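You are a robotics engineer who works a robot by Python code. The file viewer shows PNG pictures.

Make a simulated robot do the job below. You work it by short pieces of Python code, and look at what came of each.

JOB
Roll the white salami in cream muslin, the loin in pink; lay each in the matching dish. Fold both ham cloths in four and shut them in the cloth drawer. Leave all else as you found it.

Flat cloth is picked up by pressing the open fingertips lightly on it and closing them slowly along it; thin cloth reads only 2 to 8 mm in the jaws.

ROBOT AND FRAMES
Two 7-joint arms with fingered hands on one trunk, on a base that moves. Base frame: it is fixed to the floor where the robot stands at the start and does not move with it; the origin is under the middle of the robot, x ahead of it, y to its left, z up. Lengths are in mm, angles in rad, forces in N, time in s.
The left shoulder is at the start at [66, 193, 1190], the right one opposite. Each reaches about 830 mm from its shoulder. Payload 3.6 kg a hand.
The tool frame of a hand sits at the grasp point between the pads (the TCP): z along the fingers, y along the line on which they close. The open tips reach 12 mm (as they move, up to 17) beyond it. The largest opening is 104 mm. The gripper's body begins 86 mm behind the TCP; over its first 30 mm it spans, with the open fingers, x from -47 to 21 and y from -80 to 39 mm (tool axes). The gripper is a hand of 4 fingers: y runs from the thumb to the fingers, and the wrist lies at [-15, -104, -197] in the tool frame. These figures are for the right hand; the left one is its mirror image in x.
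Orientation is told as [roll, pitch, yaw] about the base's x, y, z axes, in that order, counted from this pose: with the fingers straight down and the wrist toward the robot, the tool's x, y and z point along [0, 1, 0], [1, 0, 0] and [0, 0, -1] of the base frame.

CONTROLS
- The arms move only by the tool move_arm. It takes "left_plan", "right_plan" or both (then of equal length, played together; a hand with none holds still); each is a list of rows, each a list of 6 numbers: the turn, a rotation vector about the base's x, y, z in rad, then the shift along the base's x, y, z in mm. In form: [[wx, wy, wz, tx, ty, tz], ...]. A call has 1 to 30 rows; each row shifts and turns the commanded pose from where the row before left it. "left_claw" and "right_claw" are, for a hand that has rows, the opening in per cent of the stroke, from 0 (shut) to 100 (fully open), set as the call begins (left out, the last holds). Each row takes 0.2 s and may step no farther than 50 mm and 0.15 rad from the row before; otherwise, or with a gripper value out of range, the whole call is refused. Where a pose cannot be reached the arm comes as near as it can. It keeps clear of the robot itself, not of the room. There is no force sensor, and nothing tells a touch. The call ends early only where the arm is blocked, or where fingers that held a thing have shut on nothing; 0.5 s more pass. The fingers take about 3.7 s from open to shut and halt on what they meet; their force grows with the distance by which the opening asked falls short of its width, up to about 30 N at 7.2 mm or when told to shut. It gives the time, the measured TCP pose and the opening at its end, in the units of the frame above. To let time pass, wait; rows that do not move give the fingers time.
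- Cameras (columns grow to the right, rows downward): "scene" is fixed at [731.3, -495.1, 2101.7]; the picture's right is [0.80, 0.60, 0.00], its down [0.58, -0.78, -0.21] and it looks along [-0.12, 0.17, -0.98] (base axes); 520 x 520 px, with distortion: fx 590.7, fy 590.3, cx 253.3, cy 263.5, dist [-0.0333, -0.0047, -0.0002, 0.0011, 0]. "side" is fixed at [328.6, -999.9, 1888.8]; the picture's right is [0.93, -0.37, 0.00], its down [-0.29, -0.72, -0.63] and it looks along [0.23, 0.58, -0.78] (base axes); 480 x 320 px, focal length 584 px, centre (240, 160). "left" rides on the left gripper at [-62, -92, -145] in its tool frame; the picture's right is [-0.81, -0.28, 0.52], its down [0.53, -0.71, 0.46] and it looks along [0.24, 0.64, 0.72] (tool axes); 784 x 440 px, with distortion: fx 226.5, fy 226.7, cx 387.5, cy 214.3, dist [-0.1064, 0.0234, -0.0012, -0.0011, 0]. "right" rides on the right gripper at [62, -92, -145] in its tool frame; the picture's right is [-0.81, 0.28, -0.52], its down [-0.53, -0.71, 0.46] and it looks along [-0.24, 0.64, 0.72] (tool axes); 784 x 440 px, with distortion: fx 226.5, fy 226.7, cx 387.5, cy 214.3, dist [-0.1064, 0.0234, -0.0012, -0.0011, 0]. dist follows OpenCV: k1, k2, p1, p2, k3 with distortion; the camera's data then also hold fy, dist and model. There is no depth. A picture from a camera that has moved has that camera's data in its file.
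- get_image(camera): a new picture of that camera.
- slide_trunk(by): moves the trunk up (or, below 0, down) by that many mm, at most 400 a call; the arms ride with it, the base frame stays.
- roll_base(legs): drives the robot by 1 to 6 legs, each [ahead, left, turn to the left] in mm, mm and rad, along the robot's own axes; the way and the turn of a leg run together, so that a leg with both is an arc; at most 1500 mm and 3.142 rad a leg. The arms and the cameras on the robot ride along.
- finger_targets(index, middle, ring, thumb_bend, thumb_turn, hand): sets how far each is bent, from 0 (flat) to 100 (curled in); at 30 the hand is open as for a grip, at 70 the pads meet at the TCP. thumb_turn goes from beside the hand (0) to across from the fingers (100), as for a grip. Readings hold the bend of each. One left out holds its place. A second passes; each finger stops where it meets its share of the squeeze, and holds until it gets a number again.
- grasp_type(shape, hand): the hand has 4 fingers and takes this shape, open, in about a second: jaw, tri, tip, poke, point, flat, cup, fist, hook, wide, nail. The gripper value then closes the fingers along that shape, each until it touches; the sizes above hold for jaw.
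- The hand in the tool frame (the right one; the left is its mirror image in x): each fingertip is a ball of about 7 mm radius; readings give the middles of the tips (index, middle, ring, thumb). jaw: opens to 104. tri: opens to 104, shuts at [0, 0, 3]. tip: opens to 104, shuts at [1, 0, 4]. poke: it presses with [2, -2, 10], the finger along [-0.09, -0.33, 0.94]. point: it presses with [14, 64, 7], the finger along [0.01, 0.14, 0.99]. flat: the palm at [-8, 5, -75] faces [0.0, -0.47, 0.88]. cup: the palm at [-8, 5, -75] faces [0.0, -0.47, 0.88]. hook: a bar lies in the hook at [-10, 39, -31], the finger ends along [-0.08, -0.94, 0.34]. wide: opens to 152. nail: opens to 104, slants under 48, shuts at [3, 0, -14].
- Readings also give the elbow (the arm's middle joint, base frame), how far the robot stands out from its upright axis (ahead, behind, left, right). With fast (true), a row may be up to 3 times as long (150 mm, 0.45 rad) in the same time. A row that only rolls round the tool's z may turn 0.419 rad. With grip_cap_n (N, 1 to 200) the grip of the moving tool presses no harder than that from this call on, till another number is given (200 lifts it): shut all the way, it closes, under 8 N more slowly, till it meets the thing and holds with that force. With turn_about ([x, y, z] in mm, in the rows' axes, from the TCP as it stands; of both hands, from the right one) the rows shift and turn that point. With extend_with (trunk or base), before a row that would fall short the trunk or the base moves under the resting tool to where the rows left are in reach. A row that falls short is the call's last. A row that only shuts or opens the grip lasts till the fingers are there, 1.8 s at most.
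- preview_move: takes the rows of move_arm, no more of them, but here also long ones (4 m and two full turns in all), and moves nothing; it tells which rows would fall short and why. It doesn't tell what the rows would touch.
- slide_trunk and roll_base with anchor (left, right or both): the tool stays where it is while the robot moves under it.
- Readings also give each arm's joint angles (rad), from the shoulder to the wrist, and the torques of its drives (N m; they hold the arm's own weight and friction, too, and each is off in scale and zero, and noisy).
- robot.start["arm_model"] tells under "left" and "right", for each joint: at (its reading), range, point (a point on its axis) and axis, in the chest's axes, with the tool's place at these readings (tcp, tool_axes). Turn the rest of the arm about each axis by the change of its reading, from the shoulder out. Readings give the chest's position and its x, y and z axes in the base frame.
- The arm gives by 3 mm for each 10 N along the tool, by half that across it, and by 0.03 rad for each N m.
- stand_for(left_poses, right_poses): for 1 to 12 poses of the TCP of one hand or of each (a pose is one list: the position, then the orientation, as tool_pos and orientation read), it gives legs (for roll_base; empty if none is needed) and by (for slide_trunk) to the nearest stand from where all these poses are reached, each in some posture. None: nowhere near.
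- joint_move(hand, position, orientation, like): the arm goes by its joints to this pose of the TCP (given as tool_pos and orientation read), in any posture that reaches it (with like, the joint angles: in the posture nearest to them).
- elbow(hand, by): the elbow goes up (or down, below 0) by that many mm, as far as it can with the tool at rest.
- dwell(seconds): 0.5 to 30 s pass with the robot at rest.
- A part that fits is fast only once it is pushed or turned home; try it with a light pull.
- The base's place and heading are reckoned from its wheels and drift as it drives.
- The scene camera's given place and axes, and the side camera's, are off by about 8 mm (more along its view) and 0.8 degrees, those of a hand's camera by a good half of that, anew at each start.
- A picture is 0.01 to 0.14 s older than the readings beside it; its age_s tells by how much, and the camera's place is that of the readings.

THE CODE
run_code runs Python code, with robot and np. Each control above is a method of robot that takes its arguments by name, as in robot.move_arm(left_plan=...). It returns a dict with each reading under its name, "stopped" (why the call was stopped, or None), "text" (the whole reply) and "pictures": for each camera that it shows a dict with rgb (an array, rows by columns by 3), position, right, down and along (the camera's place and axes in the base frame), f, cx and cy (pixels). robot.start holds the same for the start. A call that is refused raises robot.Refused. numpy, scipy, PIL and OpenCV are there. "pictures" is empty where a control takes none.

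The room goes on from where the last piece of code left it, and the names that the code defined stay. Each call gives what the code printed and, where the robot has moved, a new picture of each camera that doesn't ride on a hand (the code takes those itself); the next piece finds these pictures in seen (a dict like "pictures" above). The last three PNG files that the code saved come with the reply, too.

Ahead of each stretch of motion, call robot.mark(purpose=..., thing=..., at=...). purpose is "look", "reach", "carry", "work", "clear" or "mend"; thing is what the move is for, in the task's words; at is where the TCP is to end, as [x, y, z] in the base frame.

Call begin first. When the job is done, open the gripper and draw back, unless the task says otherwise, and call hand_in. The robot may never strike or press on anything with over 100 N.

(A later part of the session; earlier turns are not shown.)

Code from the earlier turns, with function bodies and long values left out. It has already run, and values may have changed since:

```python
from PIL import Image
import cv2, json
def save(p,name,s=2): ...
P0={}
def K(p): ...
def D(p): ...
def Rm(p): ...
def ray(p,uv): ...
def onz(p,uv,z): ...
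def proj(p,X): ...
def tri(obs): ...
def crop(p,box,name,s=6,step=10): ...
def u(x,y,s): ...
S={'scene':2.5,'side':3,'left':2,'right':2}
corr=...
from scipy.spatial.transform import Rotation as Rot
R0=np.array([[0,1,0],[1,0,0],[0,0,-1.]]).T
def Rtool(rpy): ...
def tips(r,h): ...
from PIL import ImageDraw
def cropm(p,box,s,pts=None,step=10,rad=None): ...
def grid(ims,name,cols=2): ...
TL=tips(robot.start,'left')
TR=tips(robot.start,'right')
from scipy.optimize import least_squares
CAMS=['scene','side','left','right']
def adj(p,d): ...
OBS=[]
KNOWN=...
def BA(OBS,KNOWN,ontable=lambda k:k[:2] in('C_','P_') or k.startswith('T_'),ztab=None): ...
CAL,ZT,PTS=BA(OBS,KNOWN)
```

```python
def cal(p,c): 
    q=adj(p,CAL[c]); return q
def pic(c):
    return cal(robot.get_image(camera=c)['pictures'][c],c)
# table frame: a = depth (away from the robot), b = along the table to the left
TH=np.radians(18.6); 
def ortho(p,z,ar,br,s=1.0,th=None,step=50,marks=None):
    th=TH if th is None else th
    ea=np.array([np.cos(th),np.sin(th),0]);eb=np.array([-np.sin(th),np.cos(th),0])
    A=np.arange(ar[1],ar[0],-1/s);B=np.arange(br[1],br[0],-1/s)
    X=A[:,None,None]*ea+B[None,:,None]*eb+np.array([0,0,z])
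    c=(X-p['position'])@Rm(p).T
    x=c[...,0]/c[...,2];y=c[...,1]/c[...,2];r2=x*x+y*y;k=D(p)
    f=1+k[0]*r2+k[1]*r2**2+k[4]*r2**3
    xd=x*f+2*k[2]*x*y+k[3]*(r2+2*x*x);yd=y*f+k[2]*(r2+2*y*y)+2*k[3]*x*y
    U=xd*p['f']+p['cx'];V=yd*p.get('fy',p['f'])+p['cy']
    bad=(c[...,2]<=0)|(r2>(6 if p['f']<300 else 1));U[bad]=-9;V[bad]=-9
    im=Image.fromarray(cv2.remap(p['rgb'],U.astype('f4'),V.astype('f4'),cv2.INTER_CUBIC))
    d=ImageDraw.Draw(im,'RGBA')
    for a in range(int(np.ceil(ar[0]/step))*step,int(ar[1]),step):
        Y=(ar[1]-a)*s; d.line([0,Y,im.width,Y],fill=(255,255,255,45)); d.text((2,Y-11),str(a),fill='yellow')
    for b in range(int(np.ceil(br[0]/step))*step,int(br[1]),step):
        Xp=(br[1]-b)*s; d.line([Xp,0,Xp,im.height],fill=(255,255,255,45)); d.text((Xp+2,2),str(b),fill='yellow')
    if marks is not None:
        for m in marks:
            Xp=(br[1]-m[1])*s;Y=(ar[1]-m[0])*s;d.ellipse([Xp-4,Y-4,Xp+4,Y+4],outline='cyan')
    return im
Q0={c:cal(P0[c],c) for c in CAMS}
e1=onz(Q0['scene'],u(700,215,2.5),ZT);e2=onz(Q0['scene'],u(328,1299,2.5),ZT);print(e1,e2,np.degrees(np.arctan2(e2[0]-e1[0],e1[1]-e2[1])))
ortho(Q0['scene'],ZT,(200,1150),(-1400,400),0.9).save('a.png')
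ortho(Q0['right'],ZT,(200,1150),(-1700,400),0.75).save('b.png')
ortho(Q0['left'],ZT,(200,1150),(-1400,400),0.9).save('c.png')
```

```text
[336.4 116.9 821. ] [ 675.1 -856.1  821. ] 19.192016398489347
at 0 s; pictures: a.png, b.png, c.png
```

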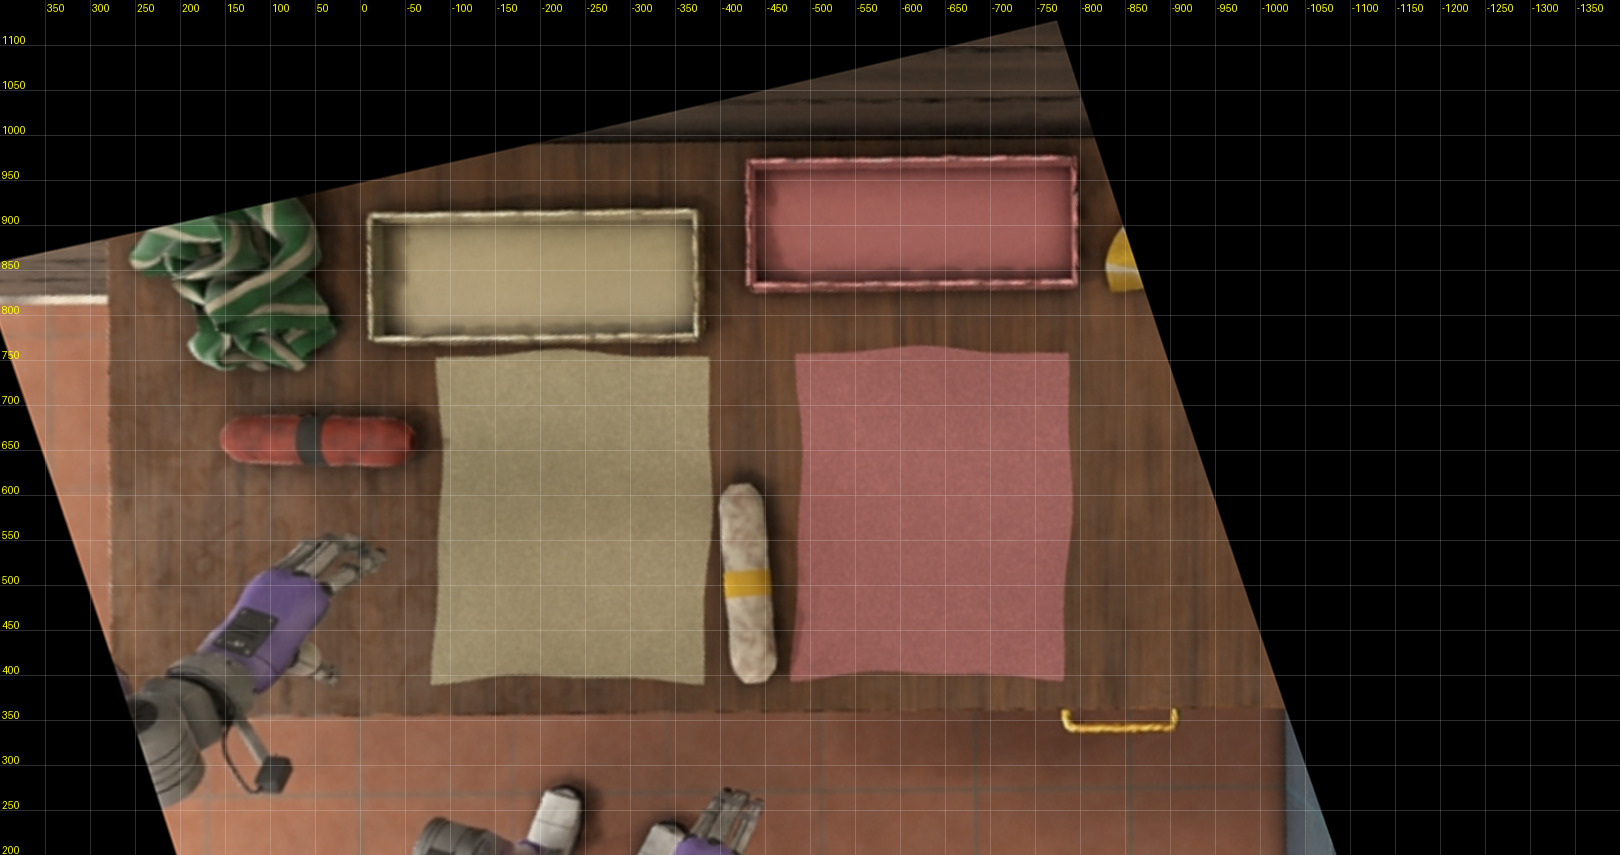

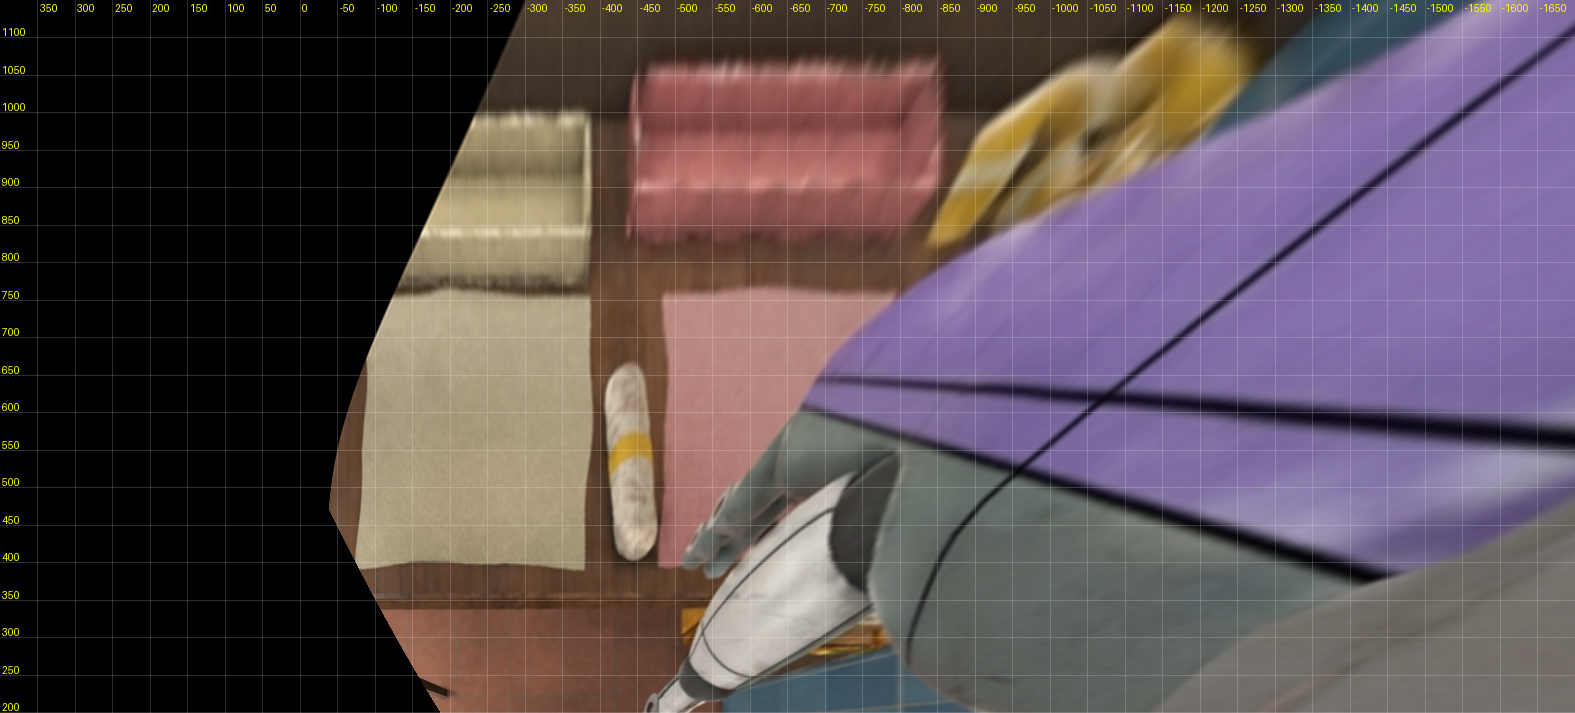

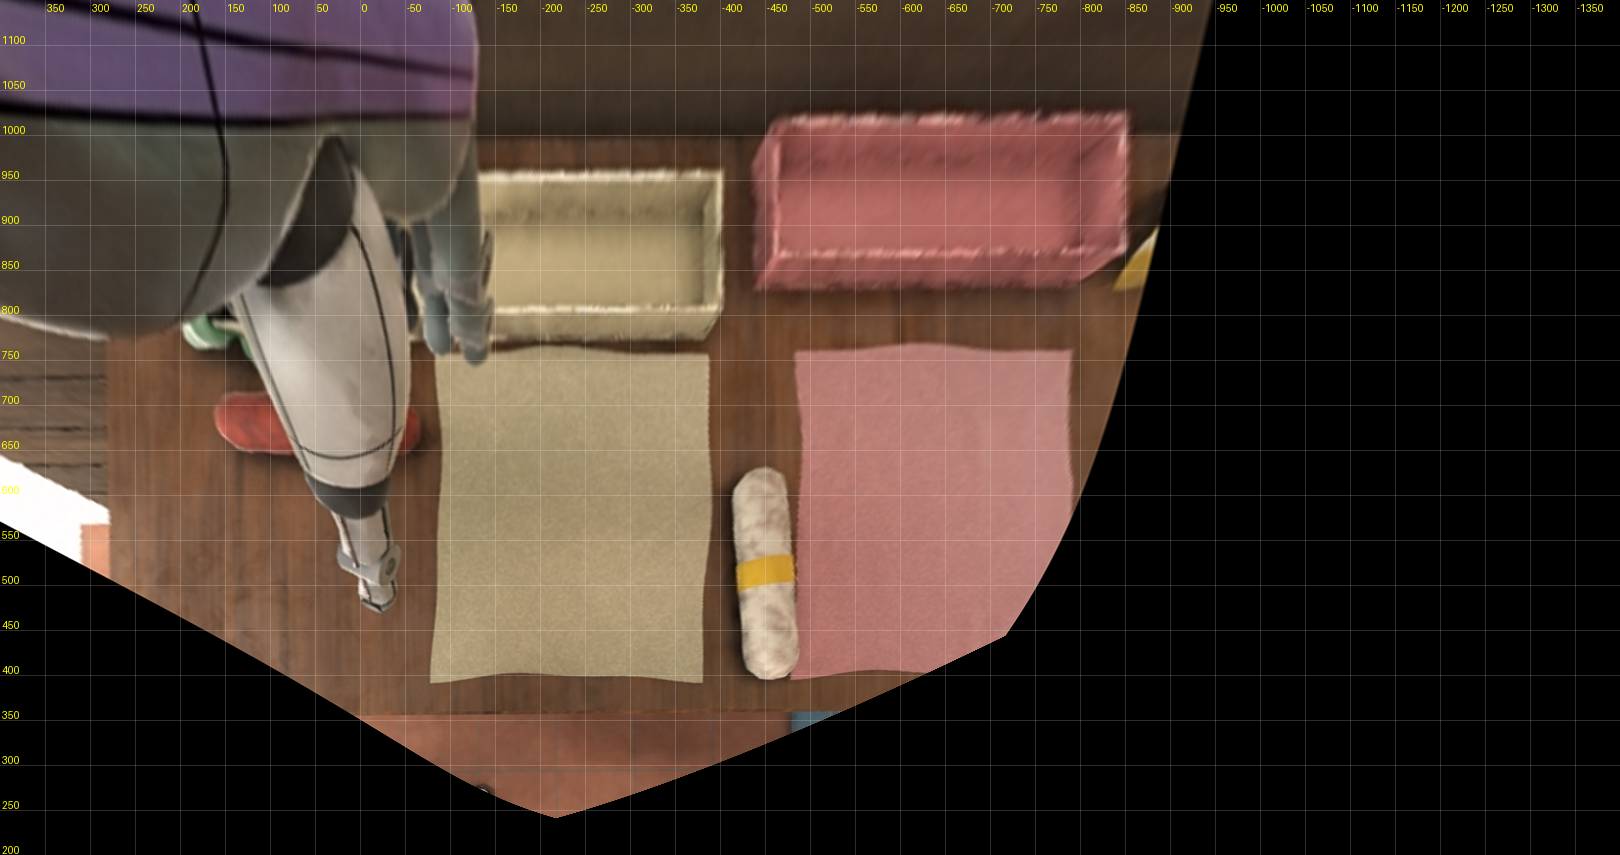

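```python
TH=np.radians(19.0)
def RZ(t): return Rot.from_euler('z',t).as_matrix()
def T(a,b,z): return RZ(TH)@np.array([a,b,z],float)
def toT(X): return np.array(X,float)@RZ(TH)
def ori(roll=0,pitch=0,yaw=0): return [np.radians(roll),np.radians(pitch),np.radians(yaw)+TH]
def pose(a,b,z,roll=0,pitch=0,yaw=0): return [float(v) for v in list(T(a,b,z))+ori(roll,pitch,yaw)]
for k,v in PTS.items(): print(k,toT(v))
L=[pose(420,-158,830),pose(560,-158,900),pose(780,-158,830,0,-28),pose(845,-130,850),pose(660,48,846)]
R=[pose(502,-430,846,0,0,90),pose(420,-308,830),pose(780,-308,830,0,-28),pose(845,-260,850)]
r=robot.stand_for(left_poses=L,right_poses=R);print(r['text'])
r=robot.stand_for(left_poses=[pose(900,-540,850),pose(420,-560,830)],right_poses=[pose(900,-680,850),pose(420,-710,830)]);print(r['text'])
ims=[ortho(Q0[c],ZT+25,(350,720),(-500,-360),3,step=20) for c in CAMS]
grid(ims,'a.png',4)
ims=[ortho(Q0[c],ZT+27,(600,720),(-100,200),2.5,step=20) for c in CAMS[:3]]
grid(ims,'b.png',2)
```

```text
C_FL [753.1 -89.6 821. ]
C_FR [ 751.8 -391.1  821.2]
C_NL [390.  -80.8 821. ]
C_NR [ 388.6 -382.6  820.6]
P_FL [ 755.  -489.   820.9]
P_FR [ 753.6 -791.5  821.1]
P_NL [ 391.5 -481.1  821.3]
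cd_FL [902.9 -32.  850.8]
cd_FR [ 905.6 -386.9  849.1]
cd_NL [767.8 -35.4 855.3]
cd_NR [ 767.5 -386.1  850.3]
pd_FL [ 960.4 -443.7  845.8]
pd_NL [ 821.1 -445.1  848.2]
pd_NR [ 823.6 -796.8  848.2]
legs: None
by: None
legs: None
by: None
at 0 s; pictures: scene, side, a.png, b.png
```

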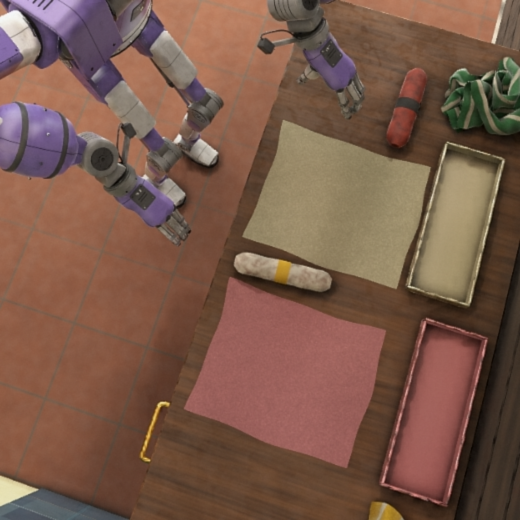

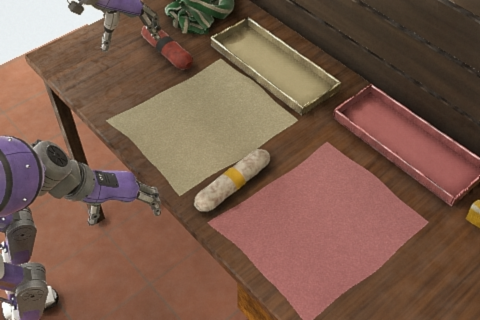

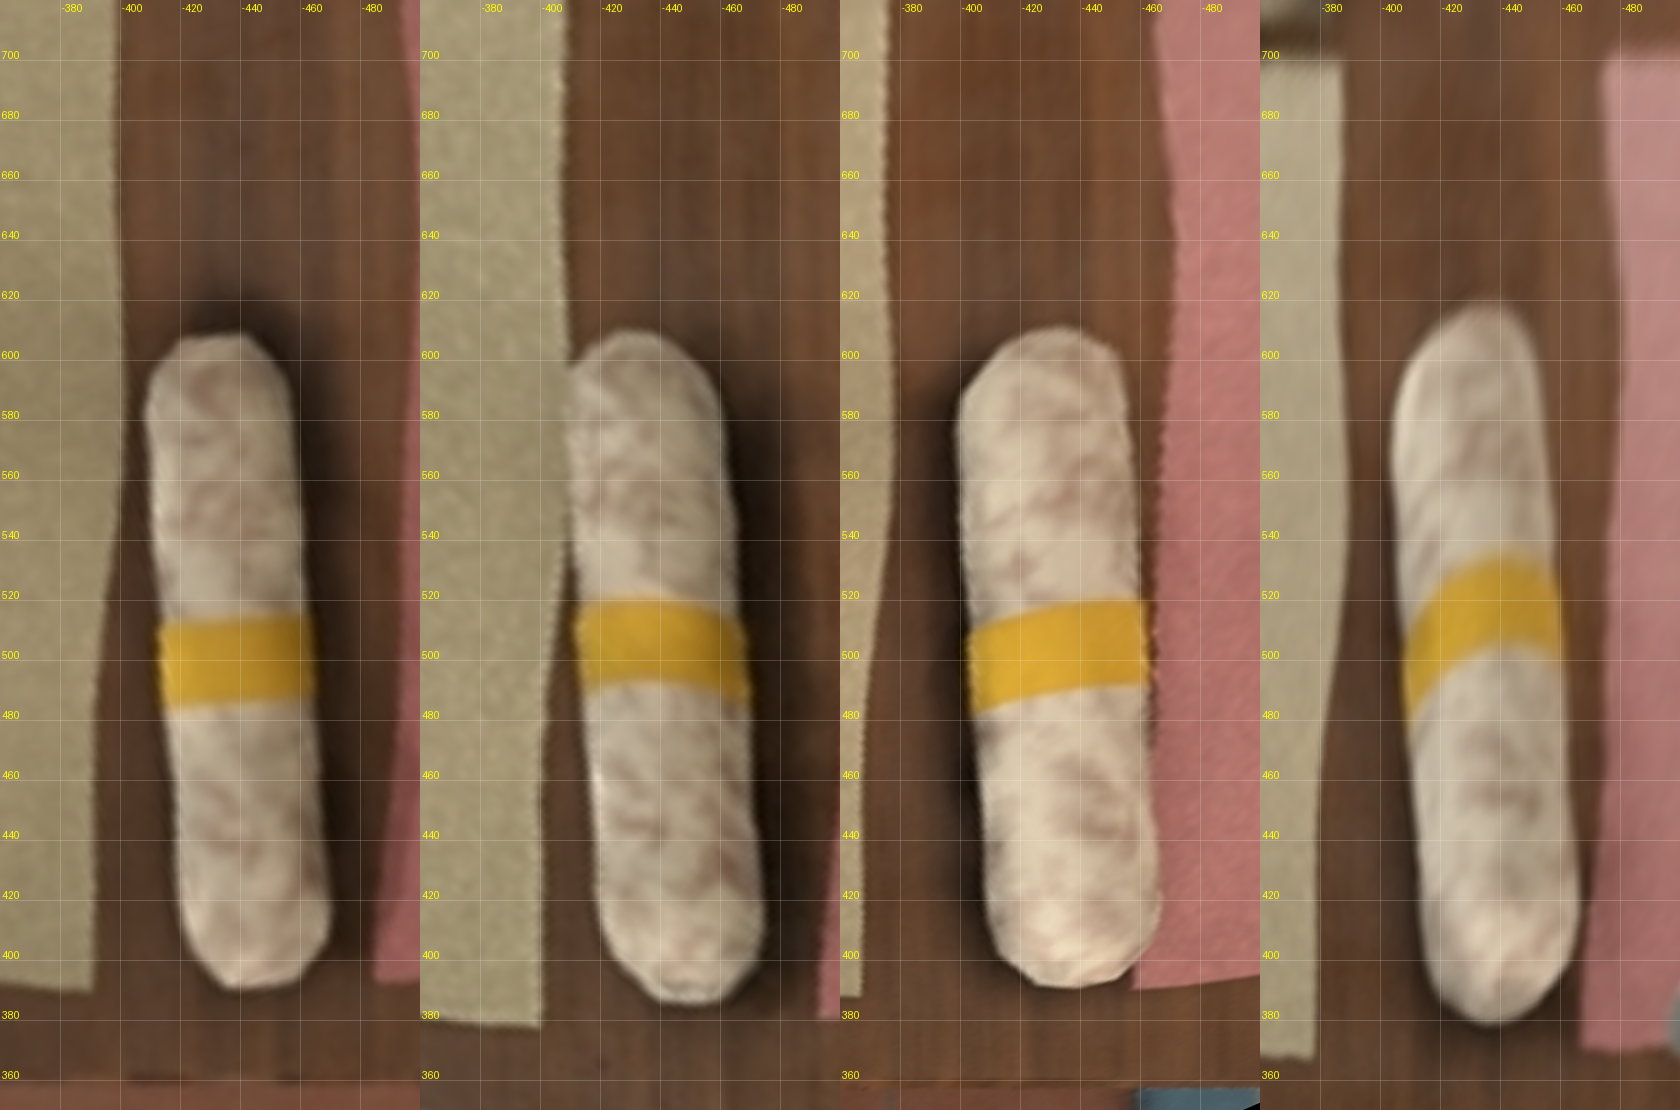

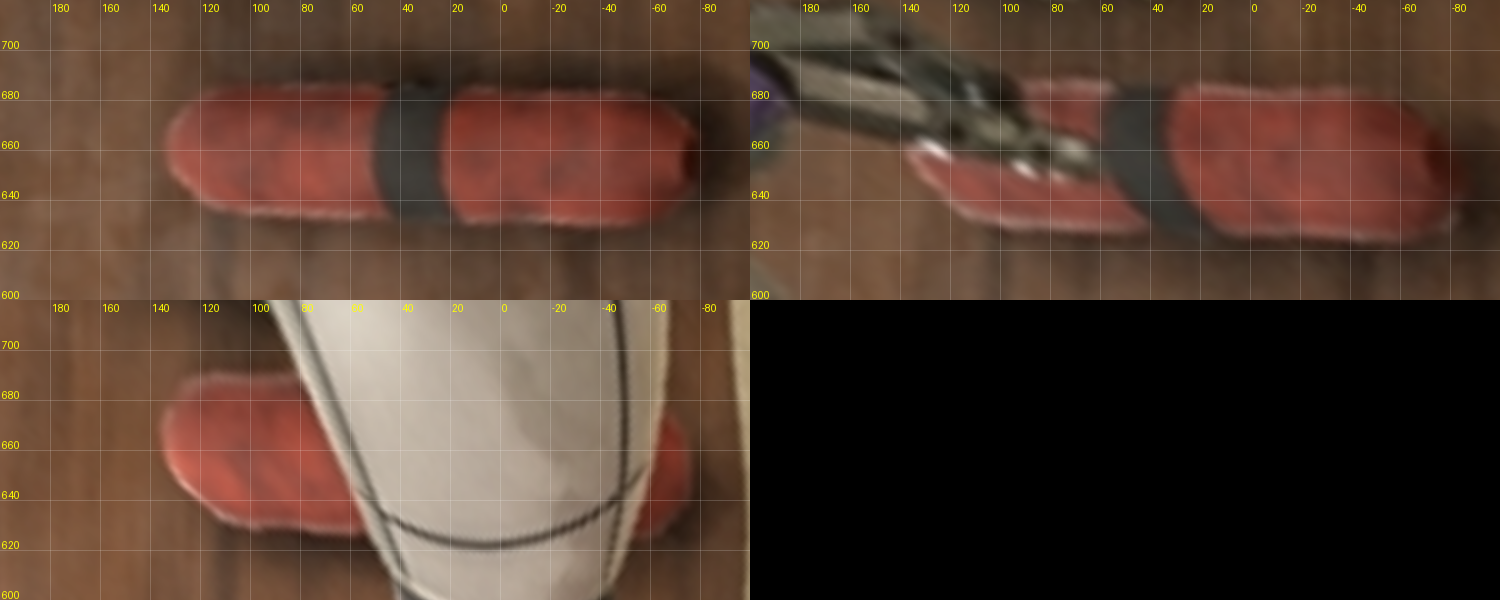

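```python
AM=robot.start['arm_model']
def fk(h,q):
    m=AM[h];R=np.eye(3);t=np.zeros(3);pts=[];axs=[]
    for i in range(7):
        p=R@np.array(m['point'][i])+t;ax=R@np.array(m['axis'][i]);ax/=np.linalg.norm(ax)
        pts.append(p);axs.append(ax)
        Ri=Rot.from_rotvec(ax*(q[i]-m['at'][i])).as_matrix()
        R=Ri@R;t=Ri@(t-p)+p
    return R@np.array(m['tcp'])+t,R@np.array(m['tool_axes']).T,np.array(pts),np.array(axs)
def ik(h,p,Rt,q0,it=60):
    lo,hi=np.array(AM[h]['range']).T;lo=lo+.03;hi=hi-.03;q=np.clip(np.array(q0,float),lo,hi)
    for _ in range(it):
        x,R,P,A=fk(h,q)
        e=np.r_[(p-x)/300,Rot.from_matrix(Rt@R.T).as_rotvec()]
        if np.linalg.norm(e)<1e-3: break
        J=np.vstack([np.cross(A,x-P).T/300,A.T])
        act=np.ones(7,bool)
        for _ in range(3):
            Ja=J*act;dq=Ja.T@np.linalg.solve(Ja@Ja.T+2e-3*np.eye(6),e)
            bad=((q<=lo)&(dq<0))|((q>=hi)&(dq>0))
            if not bad.any():break
            act&=~bad
        dq*=min(1,.4/(np.abs(dq).max()+1e-9));q=np.clip(q+dq,lo,hi)
    return q,np.linalg.norm(e[:3])*300,np.linalg.norm(e[3:])
P=np.array(AM['left']['point']);print(np.linalg.norm(P[3]-P[1]),np.linalg.norm(P[5]-P[3]),np.linalg.norm(P[6]-P[5]))
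for Ls,Rs in [([pose(420,-158,830)],[pose(420,-308,830)]),([pose(420,-158,830),pose(600,-158,850)],[pose(420,-308,830),pose(600,-308,850),pose(502,-430,846,0,0,90)]),([pose(420,-158,830),pose(780,-158,830,0,-28)],[pose(420,-308,830),pose(780,-308,830,0,-28)]),([pose(845,-160,850)],[pose(845,-260,850)]),([pose(845,-160,850,0,-30),pose(420,-158,830)],[pose(845,-260,850,0,-30),pose(420,-308,830)])]:
    r=robot.stand_for(left_poses=Ls,right_poses=Rs);print(r['text'].replace('\n',' '), toT([r['legs'][0][0],r['legs'][0][1],0]) if r['legs'] else None)
```

```text
313.3837583538751 289.4605154420893 54.96271463455932
legs: [] by: 0.0 None
legs: [[150.0, -75.0, 0.0]] by: 0.0 [ 117.4 -119.7    0. ]
legs: [[75.0, 75.0, 0.0]] by: -200.0 [95.3 46.5  0. ]
legs: [[300.0, 0.0, 0.0]] by: 0.0 [283.7 -97.7   0. ]
legs: [[75.0, 75.0, 0.0]] by: -200.0 [95.3 46.5  0. ]
at 0 s; pictures: scene, side
```

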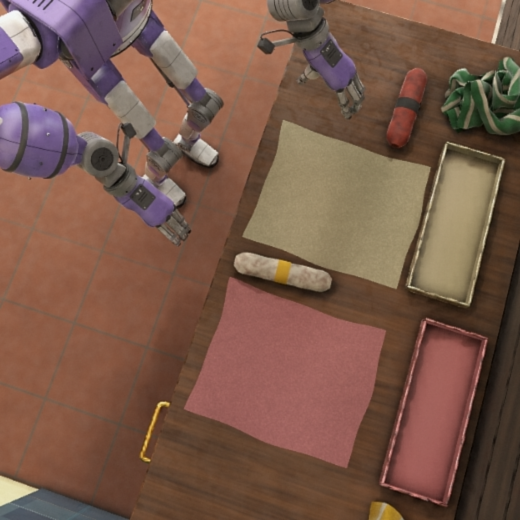

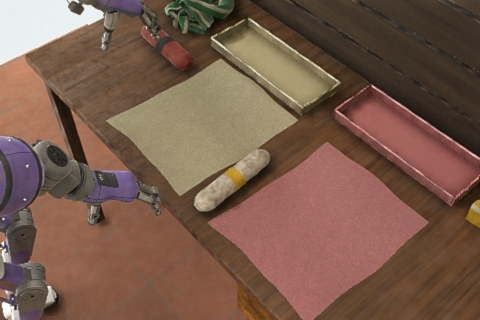

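```python
CH0=np.array(robot.start['chest position']);CR0=np.array(robot.start['chest axes']).T
rng=np.random.default_rng(0)
def reach(h,x,y,z,rpy,ch=CH0,cr=CR0,n=4,q0=None):
    p=cr.T@(np.array([x,y,z])-ch);Rt=cr.T@Rtool(np.radians(rpy))
    best=None
    for k in range(n):
        qs=(np.array(AM['left']['at']) if k==0 else np.array(AM['right']['at']) if k==1 else np.array([1.2,1.0,-1.0,1.6,0.8,-0.8,1.4])+rng.normal(0,.4,7)) if q0 is None or k else q0
        q,ep,er=ik(h,p,Rt,qs)
        if ep<2 and er<.01: return q
    return None
for pitch in [-60,-45,-28,0,20,45]:
    print(pitch,[x for x in range(150,900,50) if reach('right',x,-75,830,[0,pitch,0]) is not None])
for yaw in [45,90]:
    print('yaw',yaw,[x for x in range(150,900,50) if reach('right',x,-205,846,[0,0,yaw]) is not None])
print(tri([(Q0['scene'],u(420,385,2.5)),(Q0['side'],u(100,860,3))]))
print(onz(Q0['scene'],u(545,410,2.5),20),onz(Q0['scene'],u(462,505,2.5),20))
print(onz(Q0['right'],u(845,700,2),0),toT(onz(Q0['right'],u(845,700,2),0)),toT(onz(Q0['right'],u(852,860,2),0)),toT(onz(Q0['scene'],u(300,1290,2.5),0)),toT(onz(Q0['scene'],u(20,1195,2.5),0)))
```

```text
-60 [150, 200, 250, 300, 350, 400, 450, 500, 550, 600, 650, 700, 750]
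-45 [150, 200, 250, 300, 350, 400, 450, 500, 550, 600, 650, 700, 750]
-28 [150, 200, 250, 300, 350, 400, 450, 500, 550, 600, 650, 700, 750]
0 [350, 400, 450, 500, 550, 600, 650, 700]
20 [300, 350, 400, 450, 500, 550, 600, 650]
45 [200, 250, 300, 350, 400, 450, 500, 550]
yaw 45 [350, 400, 450, 500, 550, 600, 650, 700]
yaw 90 [250, 300, 350, 400, 450, 500, 550, 600]
(array([ 79.5, -87.1, 417.8]), [5.0, 5.0])
[98.  94.1 20. ] [ 91.7 -99.4  20. ]
[  552.4 -1119.8     0. ] [  157.7 -1238.7     0. ] [ -203.7 -1235.7     0. ] [  211.2 -1235.6     0. ] [ -199.9 -1244.4     0. ]
at 0 s; pictures: none, as the robot has not moved
```

```python
from scipy.spatial.transform import Slerp
ST={'last':robot.start,'cmd':{}, 'odo':np.zeros(3)}  # odo: told frame = RZ(t)*true + (dx,dy)
HANDS=['left','right']
def sync(r,hs=HANDS):
    ST['last']=r
    for h in hs: ST['cmd'][h]=(np.array(r[h+'_tool_pos'],float),Rtool(r[h+'_orientation']))
sync(robot.start)
def W2B(a,b,z):
    o=ST['odo'];return RZ(o[2])@T(a,b,z)+np.array([o[0],o[1],0])
def B2W(X):
    o=ST['odo'];return toT((np.array(X,float)-np.array([o[0],o[1],0]))@RZ(o[2]))
def RW(): return RZ(ST['odo'][2]+TH)
def Rw(roll=0,pitch=0,yaw=0): return Rtool(np.radians([roll,pitch,yaw]))   # tool rotation in table axes
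def cur(h,measured=False):
    if measured: p,R=np.array(ST['last'][h+'_tool_pos']),Rtool(ST['last'][h+'_orientation'])
    else: p,R=ST['cmd'][h]
    return B2W(p),RW().T@R
def eul(R): return np.degrees(Rot.from_matrix(R@R0.T).as_euler('xyz'))
def rep(r=None):
    r=r or ST['last']
    if r['stopped']: print('STOPPED:',r['stopped']);print(r['text'][:600])
    for h in HANDS:
        p,R=cur(h,True);pc,Rc=cur(h)
        print(h,p,eul(R),'err',p-pc,np.degrees(Rot.from_matrix(R@Rc.T).as_rotvec()),'open',r[h+'_opening'],'bend',r[h+'_bend'],'elbow',B2W(r[h+'_elbow']).round())
    x,y,t=r['robot x, y, heading'];print('t',r['time'],'base',B2W([x,y,0])[:2],round(np.degrees(t-TH-ST['odo'][2]),1),'chest',B2W(r['chest position']),'tilt',round(np.degrees(np.arcsin(r['chest axes'][2][0])),1))
def pic(c,p=None):
    q=cal(p if p is not None else robot.get_image(camera=c)['pictures'][c],c)
    if c in HANDS:
        o=ST['odo'];Rz=RZ(o[2])
        q['position']=(q['position']-np.array([o[0],o[1],0]))@Rz
        for k in('right','down','along'): q[k]=q[k]@Rz
    return q
def mark(purpose,thing,w): robot.mark(purpose=purpose,thing=thing,at=[float(v) for v in W2B(*w)])
def drive(a,b,head=0,**kw):
    x,y,t=ST['last']['robot x, y, heading'];g=W2B(a,b,0);th=np.radians(head)+TH+ST['odo'][2]-t
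    d=(RZ(t).T@(g-np.array([x,y,0])))[:2]
    if abs(th)>1e-3:
        V=np.array([[np.sin(th),-(1-np.cos(th))],[1-np.cos(th),np.sin(th)]])/th;d=np.linalg.solve(V,d)
    r=robot.roll_base(legs=[[float(d[0]),float(d[1]),float(th)]],**kw);sync(r);rep(r);return r
mark('reach','white salami',(470,-563,955))
r=drive(105,-237)
print(r['text'])
Q1={c:pic(c) for c in CAMS}
grid([ortho(Q1[c],ZT,(330,1000),(-850,200),0.75) for c in CAMS],'a.png')
save(Q1['right'],'right.png',2)
```

```text
left [ 596.  -190.4 1044.9] [ 0.   0.  -0.4] err [0. 0. 0.] [0. 0. 0.] open 103.7 bend [30.0, 30.0, 30.0, 30.0, 97.0] elbow [ 449.  105. 1181.]
right [ 461.2 -562.7  955.8] [-0.2  0.  -0.4] err [0. 0. 0.] [0. 0. 0.] open 103.7 bend [30.0, 30.0, 30.0, 30.0, 97.0] elbow [ 181. -697. 1349.]
t 2.6 base [ 102.1 -237.1] -0.6 chest [ 151.9 -234.1 1198.7] tilt 24.8
time: 2.6
left_tool_pos: [625.5, 14.0, 1044.9]
left_orientation: [0.0, 0.0, 0.324]
left_opening: 103.7
left_shape: jaw
left_bend: [30.0, 30.0, 30.0, 30.0, 97.0]
left_fingertips: [[-6.1, 57.0, 3.1], [10.8, 59.1, 3.7], [28.6, 59.7, -0.3], [-0.2, -58.9, 2.1]]
left_joint angles: [1.974, 0.586, -1.328, 2.096, 0.986, -1.7, 1.4]
left_joint torques: [19.78, -0.37, 4.83, -0.46, -0.43, 0.26, 0.15]
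left_elbow: [390.0, 245.0, 1181.0]
right_tool_pos: [619.3, -381.9, 955.8]
right_orientation: [-0.004, 0.0, 0.325]
right_opening: 103.7
right_shape: jaw
right_bend: [30.0, 30.0, 30.0, 30.0, 97.0]
right_fingertips: [[5.9, 58.2, 3.0], [-11.5, 58.7, 5.2], [-28.2, 58.6, 0.2], [0.0, -59.6, 2.8]]
right_joint angles: [0.522, 2.15, -0.578, 2.508, 0.609, -0.522, 1.524]
right_joint torques: [5.16, 8.67, 4.04, -0.79, -0.4, 0.05, 0.09]
right_elbow: [398.0, -600.0, 1349.0]
trunk travel left (down, up): [-422.0, 114.0]
robot x, y, heading: [173.7, -191.0, 0.321]
stands out: [570.0, 260.0, 410.0, 540.0]
chest position: [219.8, -171.9, 1198.7]
chest axes: [[0.8502, 0.2849, -0.4427], [-0.318, 0.9481, -0.0004], [0.4196, 0.1411, 0.8967]]
at 3 s; pictures: scene, side, a.png, right.png
```

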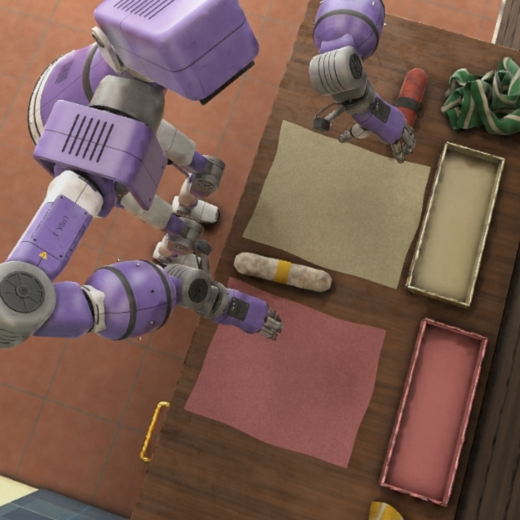

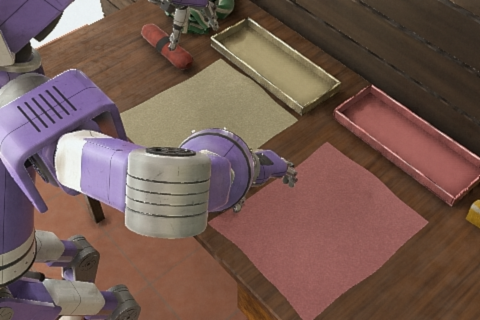

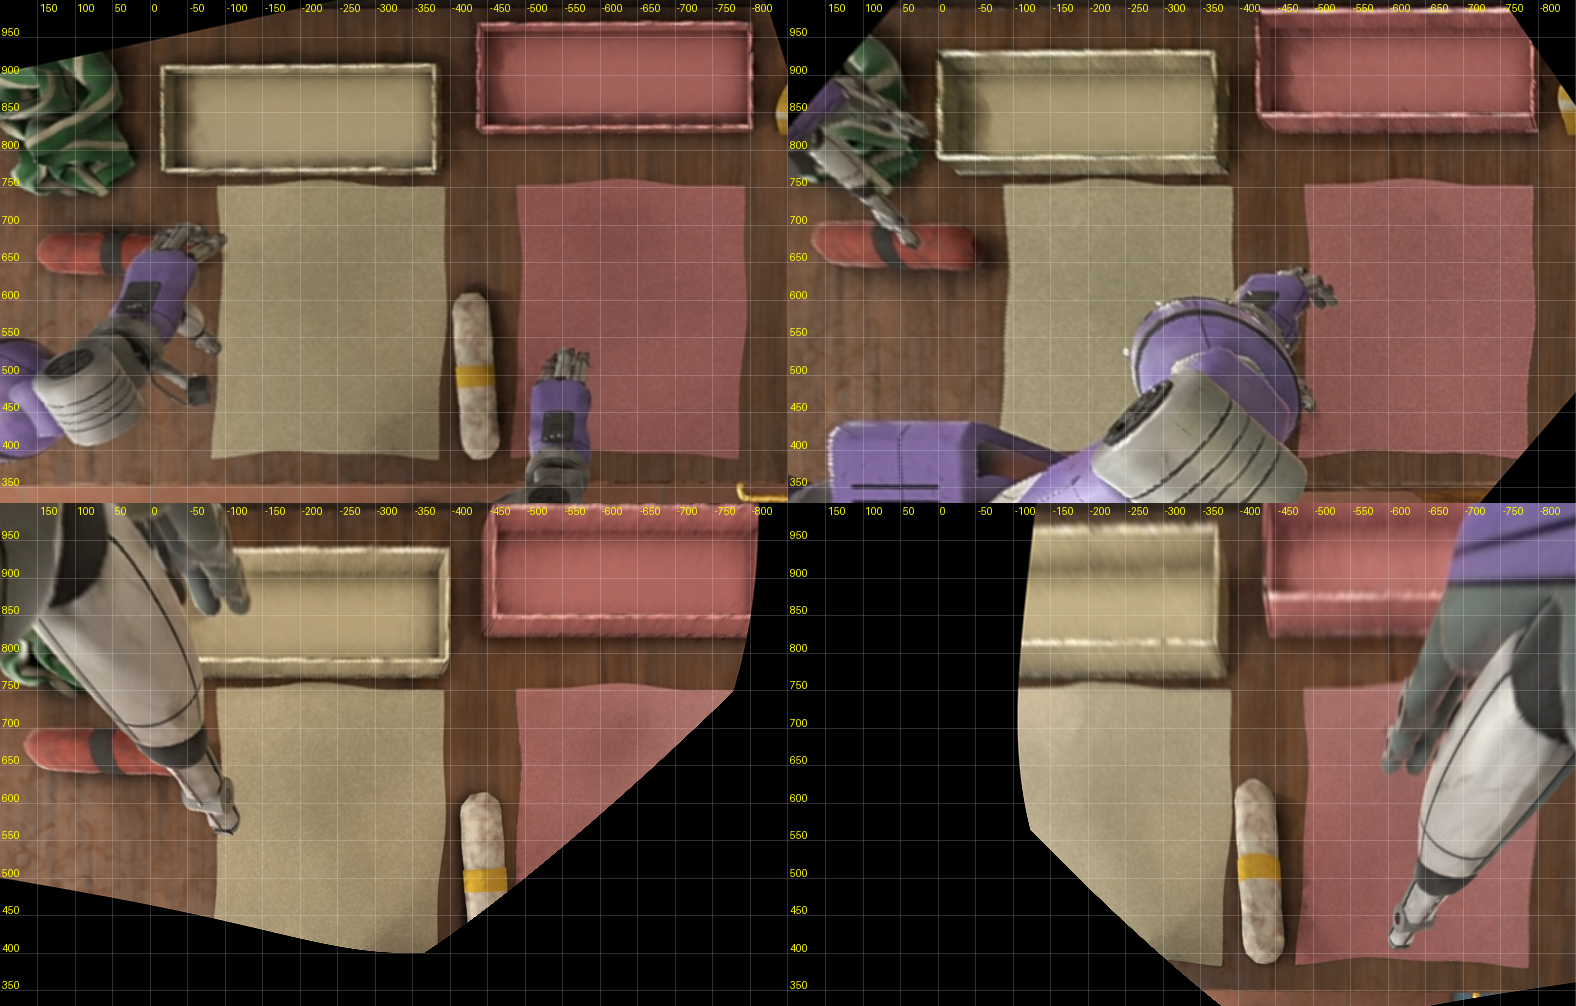

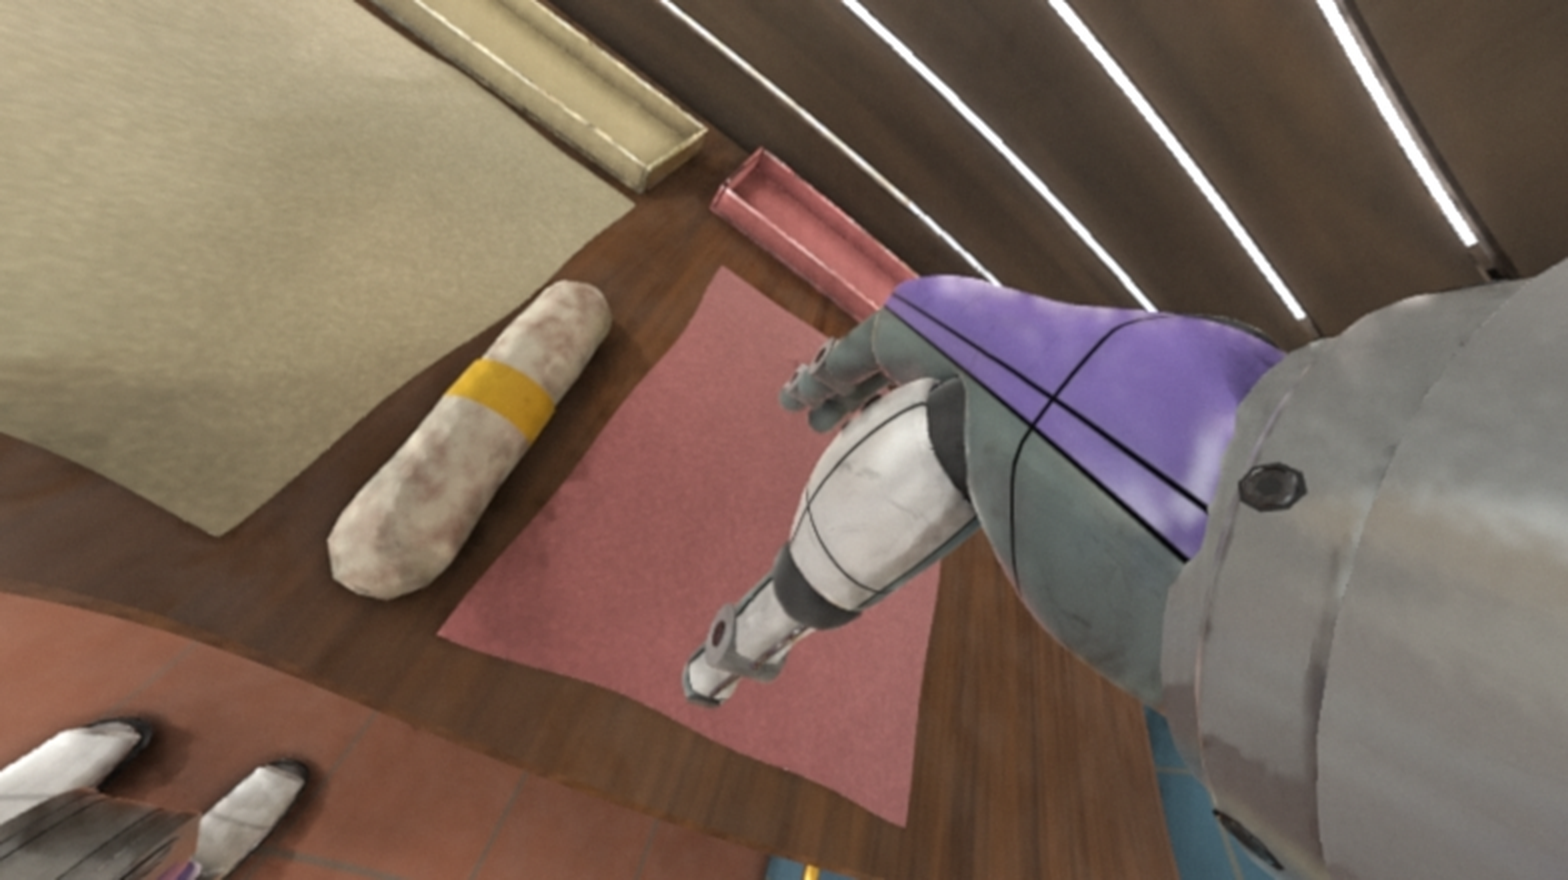

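```python
RAW1={c:robot.get_image(camera=c)['pictures'][c] for c in CAMS}
def subpix(p,uv,w=5):
    g=cv2.cvtColor(p['rgb'],cv2.COLOR_RGB2GRAY).astype('f4')
    return cv2.cornerSubPix(g,np.array([[uv]],'f4'),(w,w),(-1,-1),(3,50,1e-3))[0,0]
PTS['P_NR']=onz(Q0['scene'],u(461,1021,2.5),ZT)
OB=[];ims=[]
vis={(0,'scene'):'C_NL C_FL C_FR C_NR P_NL P_FL P_FR P_NR',(0,'side'):'C_NL C_FL C_FR C_NR P_NL P_FL P_FR',(0,'left'):'C_NL C_FR C_NR P_NL P_FL P_FR',(0,'right'):'C_FR C_NR P_NL P_FL',(1,'right'):'C_FR C_NR P_NL P_FL P_NR',(1,'left'):'C_FL C_FR P_FL'}
for (s,c),ks in vis.items():
    p=(P0,RAW1)[s][c]
    for k in ks.split():
        uv0=proj(cal(p,c),PTS[k])[0];uv=subpix(p,uv0,5)
        OB.append((k,c,p,tuple(uv),0.6,s))
        x,y=int(uv[0]),int(uv[1]);im=cropm(p,(x-10,y-10,x+10,y+10),9,step=1000);d=ImageDraw.Draw(im)
        A,B=(uv[0]-x+10.5)*9,(uv[1]-y+10.5)*9;d.ellipse([A-3,B-3,A+3,B+3],outline='cyan');d.text((2,2),f'{s}{c} {k}');ims.append(im)
grid(ims,'a.png',8)
```

```text
at 3 s; pictures: a.png
```

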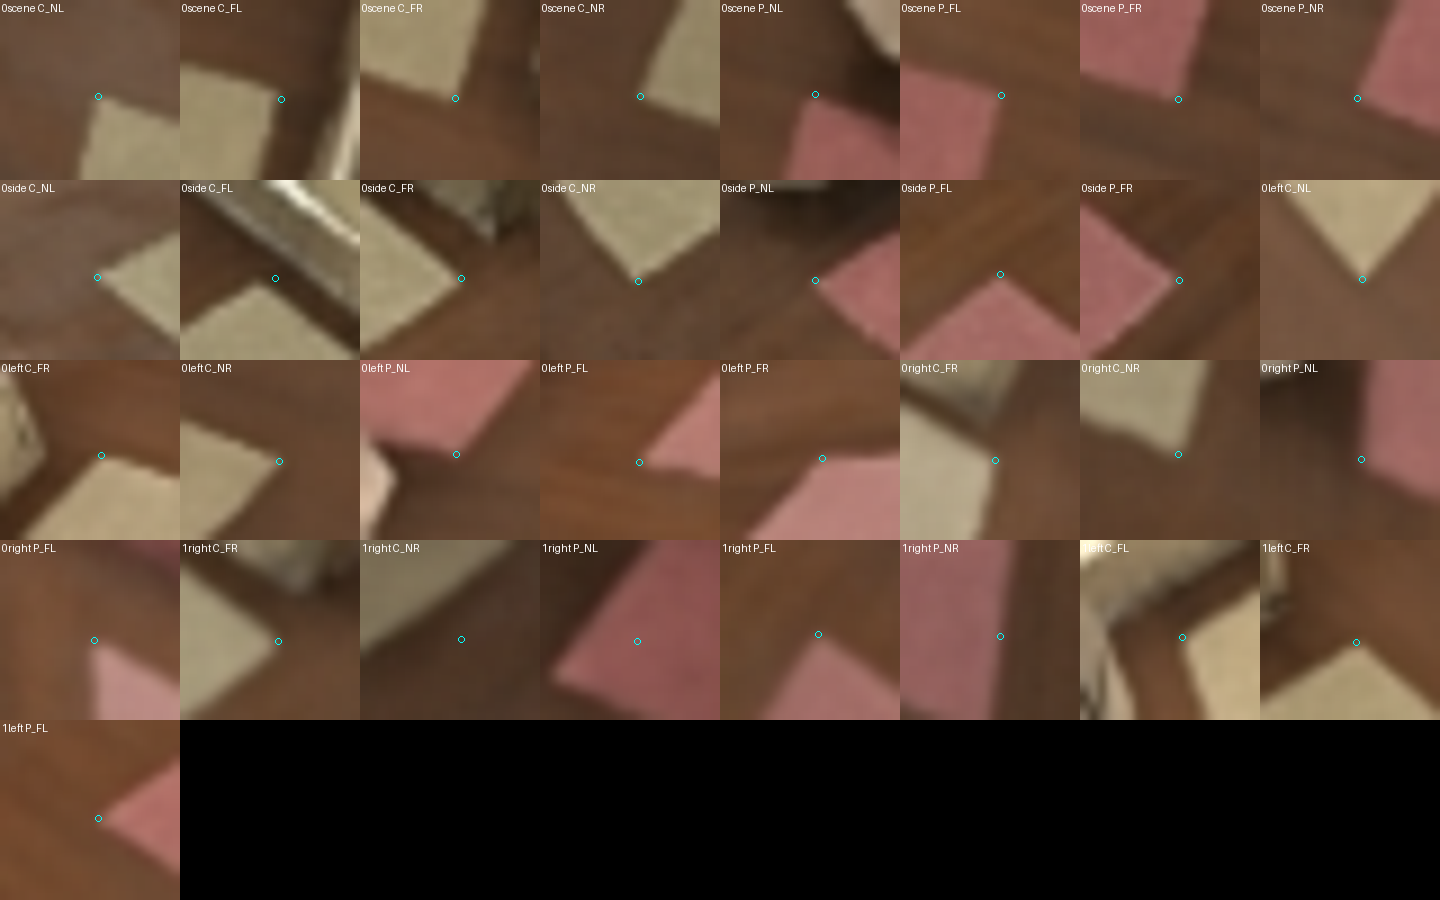

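```python
fix={(1,'right','C_NR'):u(219,538,2),(1,'right','P_NL'):u(438,634,2),(1,'right','P_NR'):u(905,827,2)}
OB2=[]
for k,c,p,uv,s,st in OB:
    if (st,c,k) in fix: uv=tuple(subpix(p,fix[(st,c,k)],5));print(k,uv,fix[(st,c,k)])
    if (st,c,k)==(0,'side','C_FL'): uv=u(663,177,3)
    OB2.append((k,c,p,uv,0.5,st))
OB2+=[o+(0,) for o in OBS if o[0][0] in 'cp']
def unodo(q,o):
    q=dict(q);Rz=RZ(o[2]);q['position']=(q['position']-np.array([o[0],o[1],0]))@Rz
    for k in('right','down','along'): q[k]=q[k]@Rz
    return q
def BA2(OBS,KNOWN,ztab=None):
    names=sorted({o[0] for o in OBS});ns=max(o[5] for o in OBS)
    X0=np.array([PTS[k] for k in names])
    def res(x):
        d=x[:24].reshape(4,6);zt=x[24];od=np.vstack([np.zeros(3),x[25:25+3*ns].reshape(-1,3)]);X=x[25+3*ns:].reshape(-1,3);r=[]
        for k,c,p,uv,s,st in OBS:
            q=adj(p,d[CAMS.index(c)])
            if c in HANDS and st: q=unodo(q,od[st])
            r+=list((proj(q,X[names.index(k)])[0]-uv)/s)
        for c,p,Y,uv,s in KNOWN: r+=list((proj(adj(p,d[CAMS.index(c)]),Y)[0]-uv)/s)
        for i,c in enumerate(CAMS):
            f=1 if i<2 else .55
            r+=list(d[i,:3]/(0.010*f))+list(d[i,3:]/(np.array([6,6,12])*f))
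        for k,x_ in zip(names,X):
            if k[:2] in('C_','P_'): r.append((x_[2]-zt)/0.3)
        r+=list((od[1:]/np.array([10,10,.02])).ravel())
        if ztab: r.append((zt-ztab)/0.7)
        return np.array(r)
    sol=least_squares(res,np.r_[np.zeros(24),821,np.zeros(3*ns),X0.ravel()],x_scale='jac',loss='soft_l1',f_scale=2)
    cov=np.linalg.inv(sol.jac.T@sol.jac);d=sol.x[:24].reshape(4,6)
    od=sol.x[25:25+3*ns].reshape(-1,3)
    print('cost',sol.cost,'zt',sol.x[24],'+-',cov[24,24]**.5,'odo',od[:,:2],np.degrees(od[:,2]).tolist())
    for i,c in enumerate(CAMS): print(c,np.degrees(d[i,:3]).round(2).tolist(),d[i,3:])
    return {c:d[i] for i,c in enumerate(CAMS)},sol.x[24],dict(zip(names,sol.x[25+3*ns:].reshape(-1,3))),od
CAL,ZT,PTS,od=BA2(OB2,KNOWN)
ST['odo']=od[-1]
for k,v in PTS.items(): print(k,toT(v))
Q0={c:cal(P0[c],c) for c in CAMS};Q1={c:pic(c) for c in CAMS}
grid([ortho(q,ZT+25,(370,630),(-500,-380),3,step=20) for q in [Q1['scene'],Q0['side'],Q1['left'],Q1['right']]],'a.png',4)
```

```text
C_NR (np.float32(107.932816), np.float32(268.26462)) (109.25, 268.75)
P_NL (np.float32(217.44255), np.float32(316.71478)) (218.75, 316.75)
P_NR (np.float32(452.0284), np.float32(413.2704)) (452.25, 413.25)
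cost 16.846582640304995 zt 821.3290366319729 +- 2.304033196085894 odo [[-2.4  3. ]] [-0.21727150890769684]
scene [-0.47, 0.39, 0.31] [ -1.4  -1.8 -14.5]
side [-0.4, -0.31, -0.11] [-2.3  2.   4.4]
left [0.04, 0.12, -0.45] [ 1.1 -0.1 -0.2]
right [0.07, -0.01, 0.28] [ 2.2  4.6 13.1]
C_FL [755.4 -89.7 821.3]
C_FR [ 753.4 -392.   821.3]
C_NL [390.  -80.4 821.3]
C_NR [ 388.7 -383.1  821.2]
P_FL [ 755.9 -488.1  821.3]
P_FR [ 754.3 -792.9  821.4]
P_NL [ 391.8 -479.7  821.5]
P_NR [ 389.5 -784.1  821.3]
cd_FL [905.5 -30.6 849.7]
cd_FR [ 907.3 -386.9  848.9]
cd_NL [769.9 -34.1 854.4]
cd_NR [ 768.9 -386.1  849.7]
pd_FL [ 962.4 -443.7  845.6]
pd_NL [ 822.7 -445.1  847.5]
pd_NR [ 825.1 -797.4  847.3]
at 3 s; pictures: a.png
```

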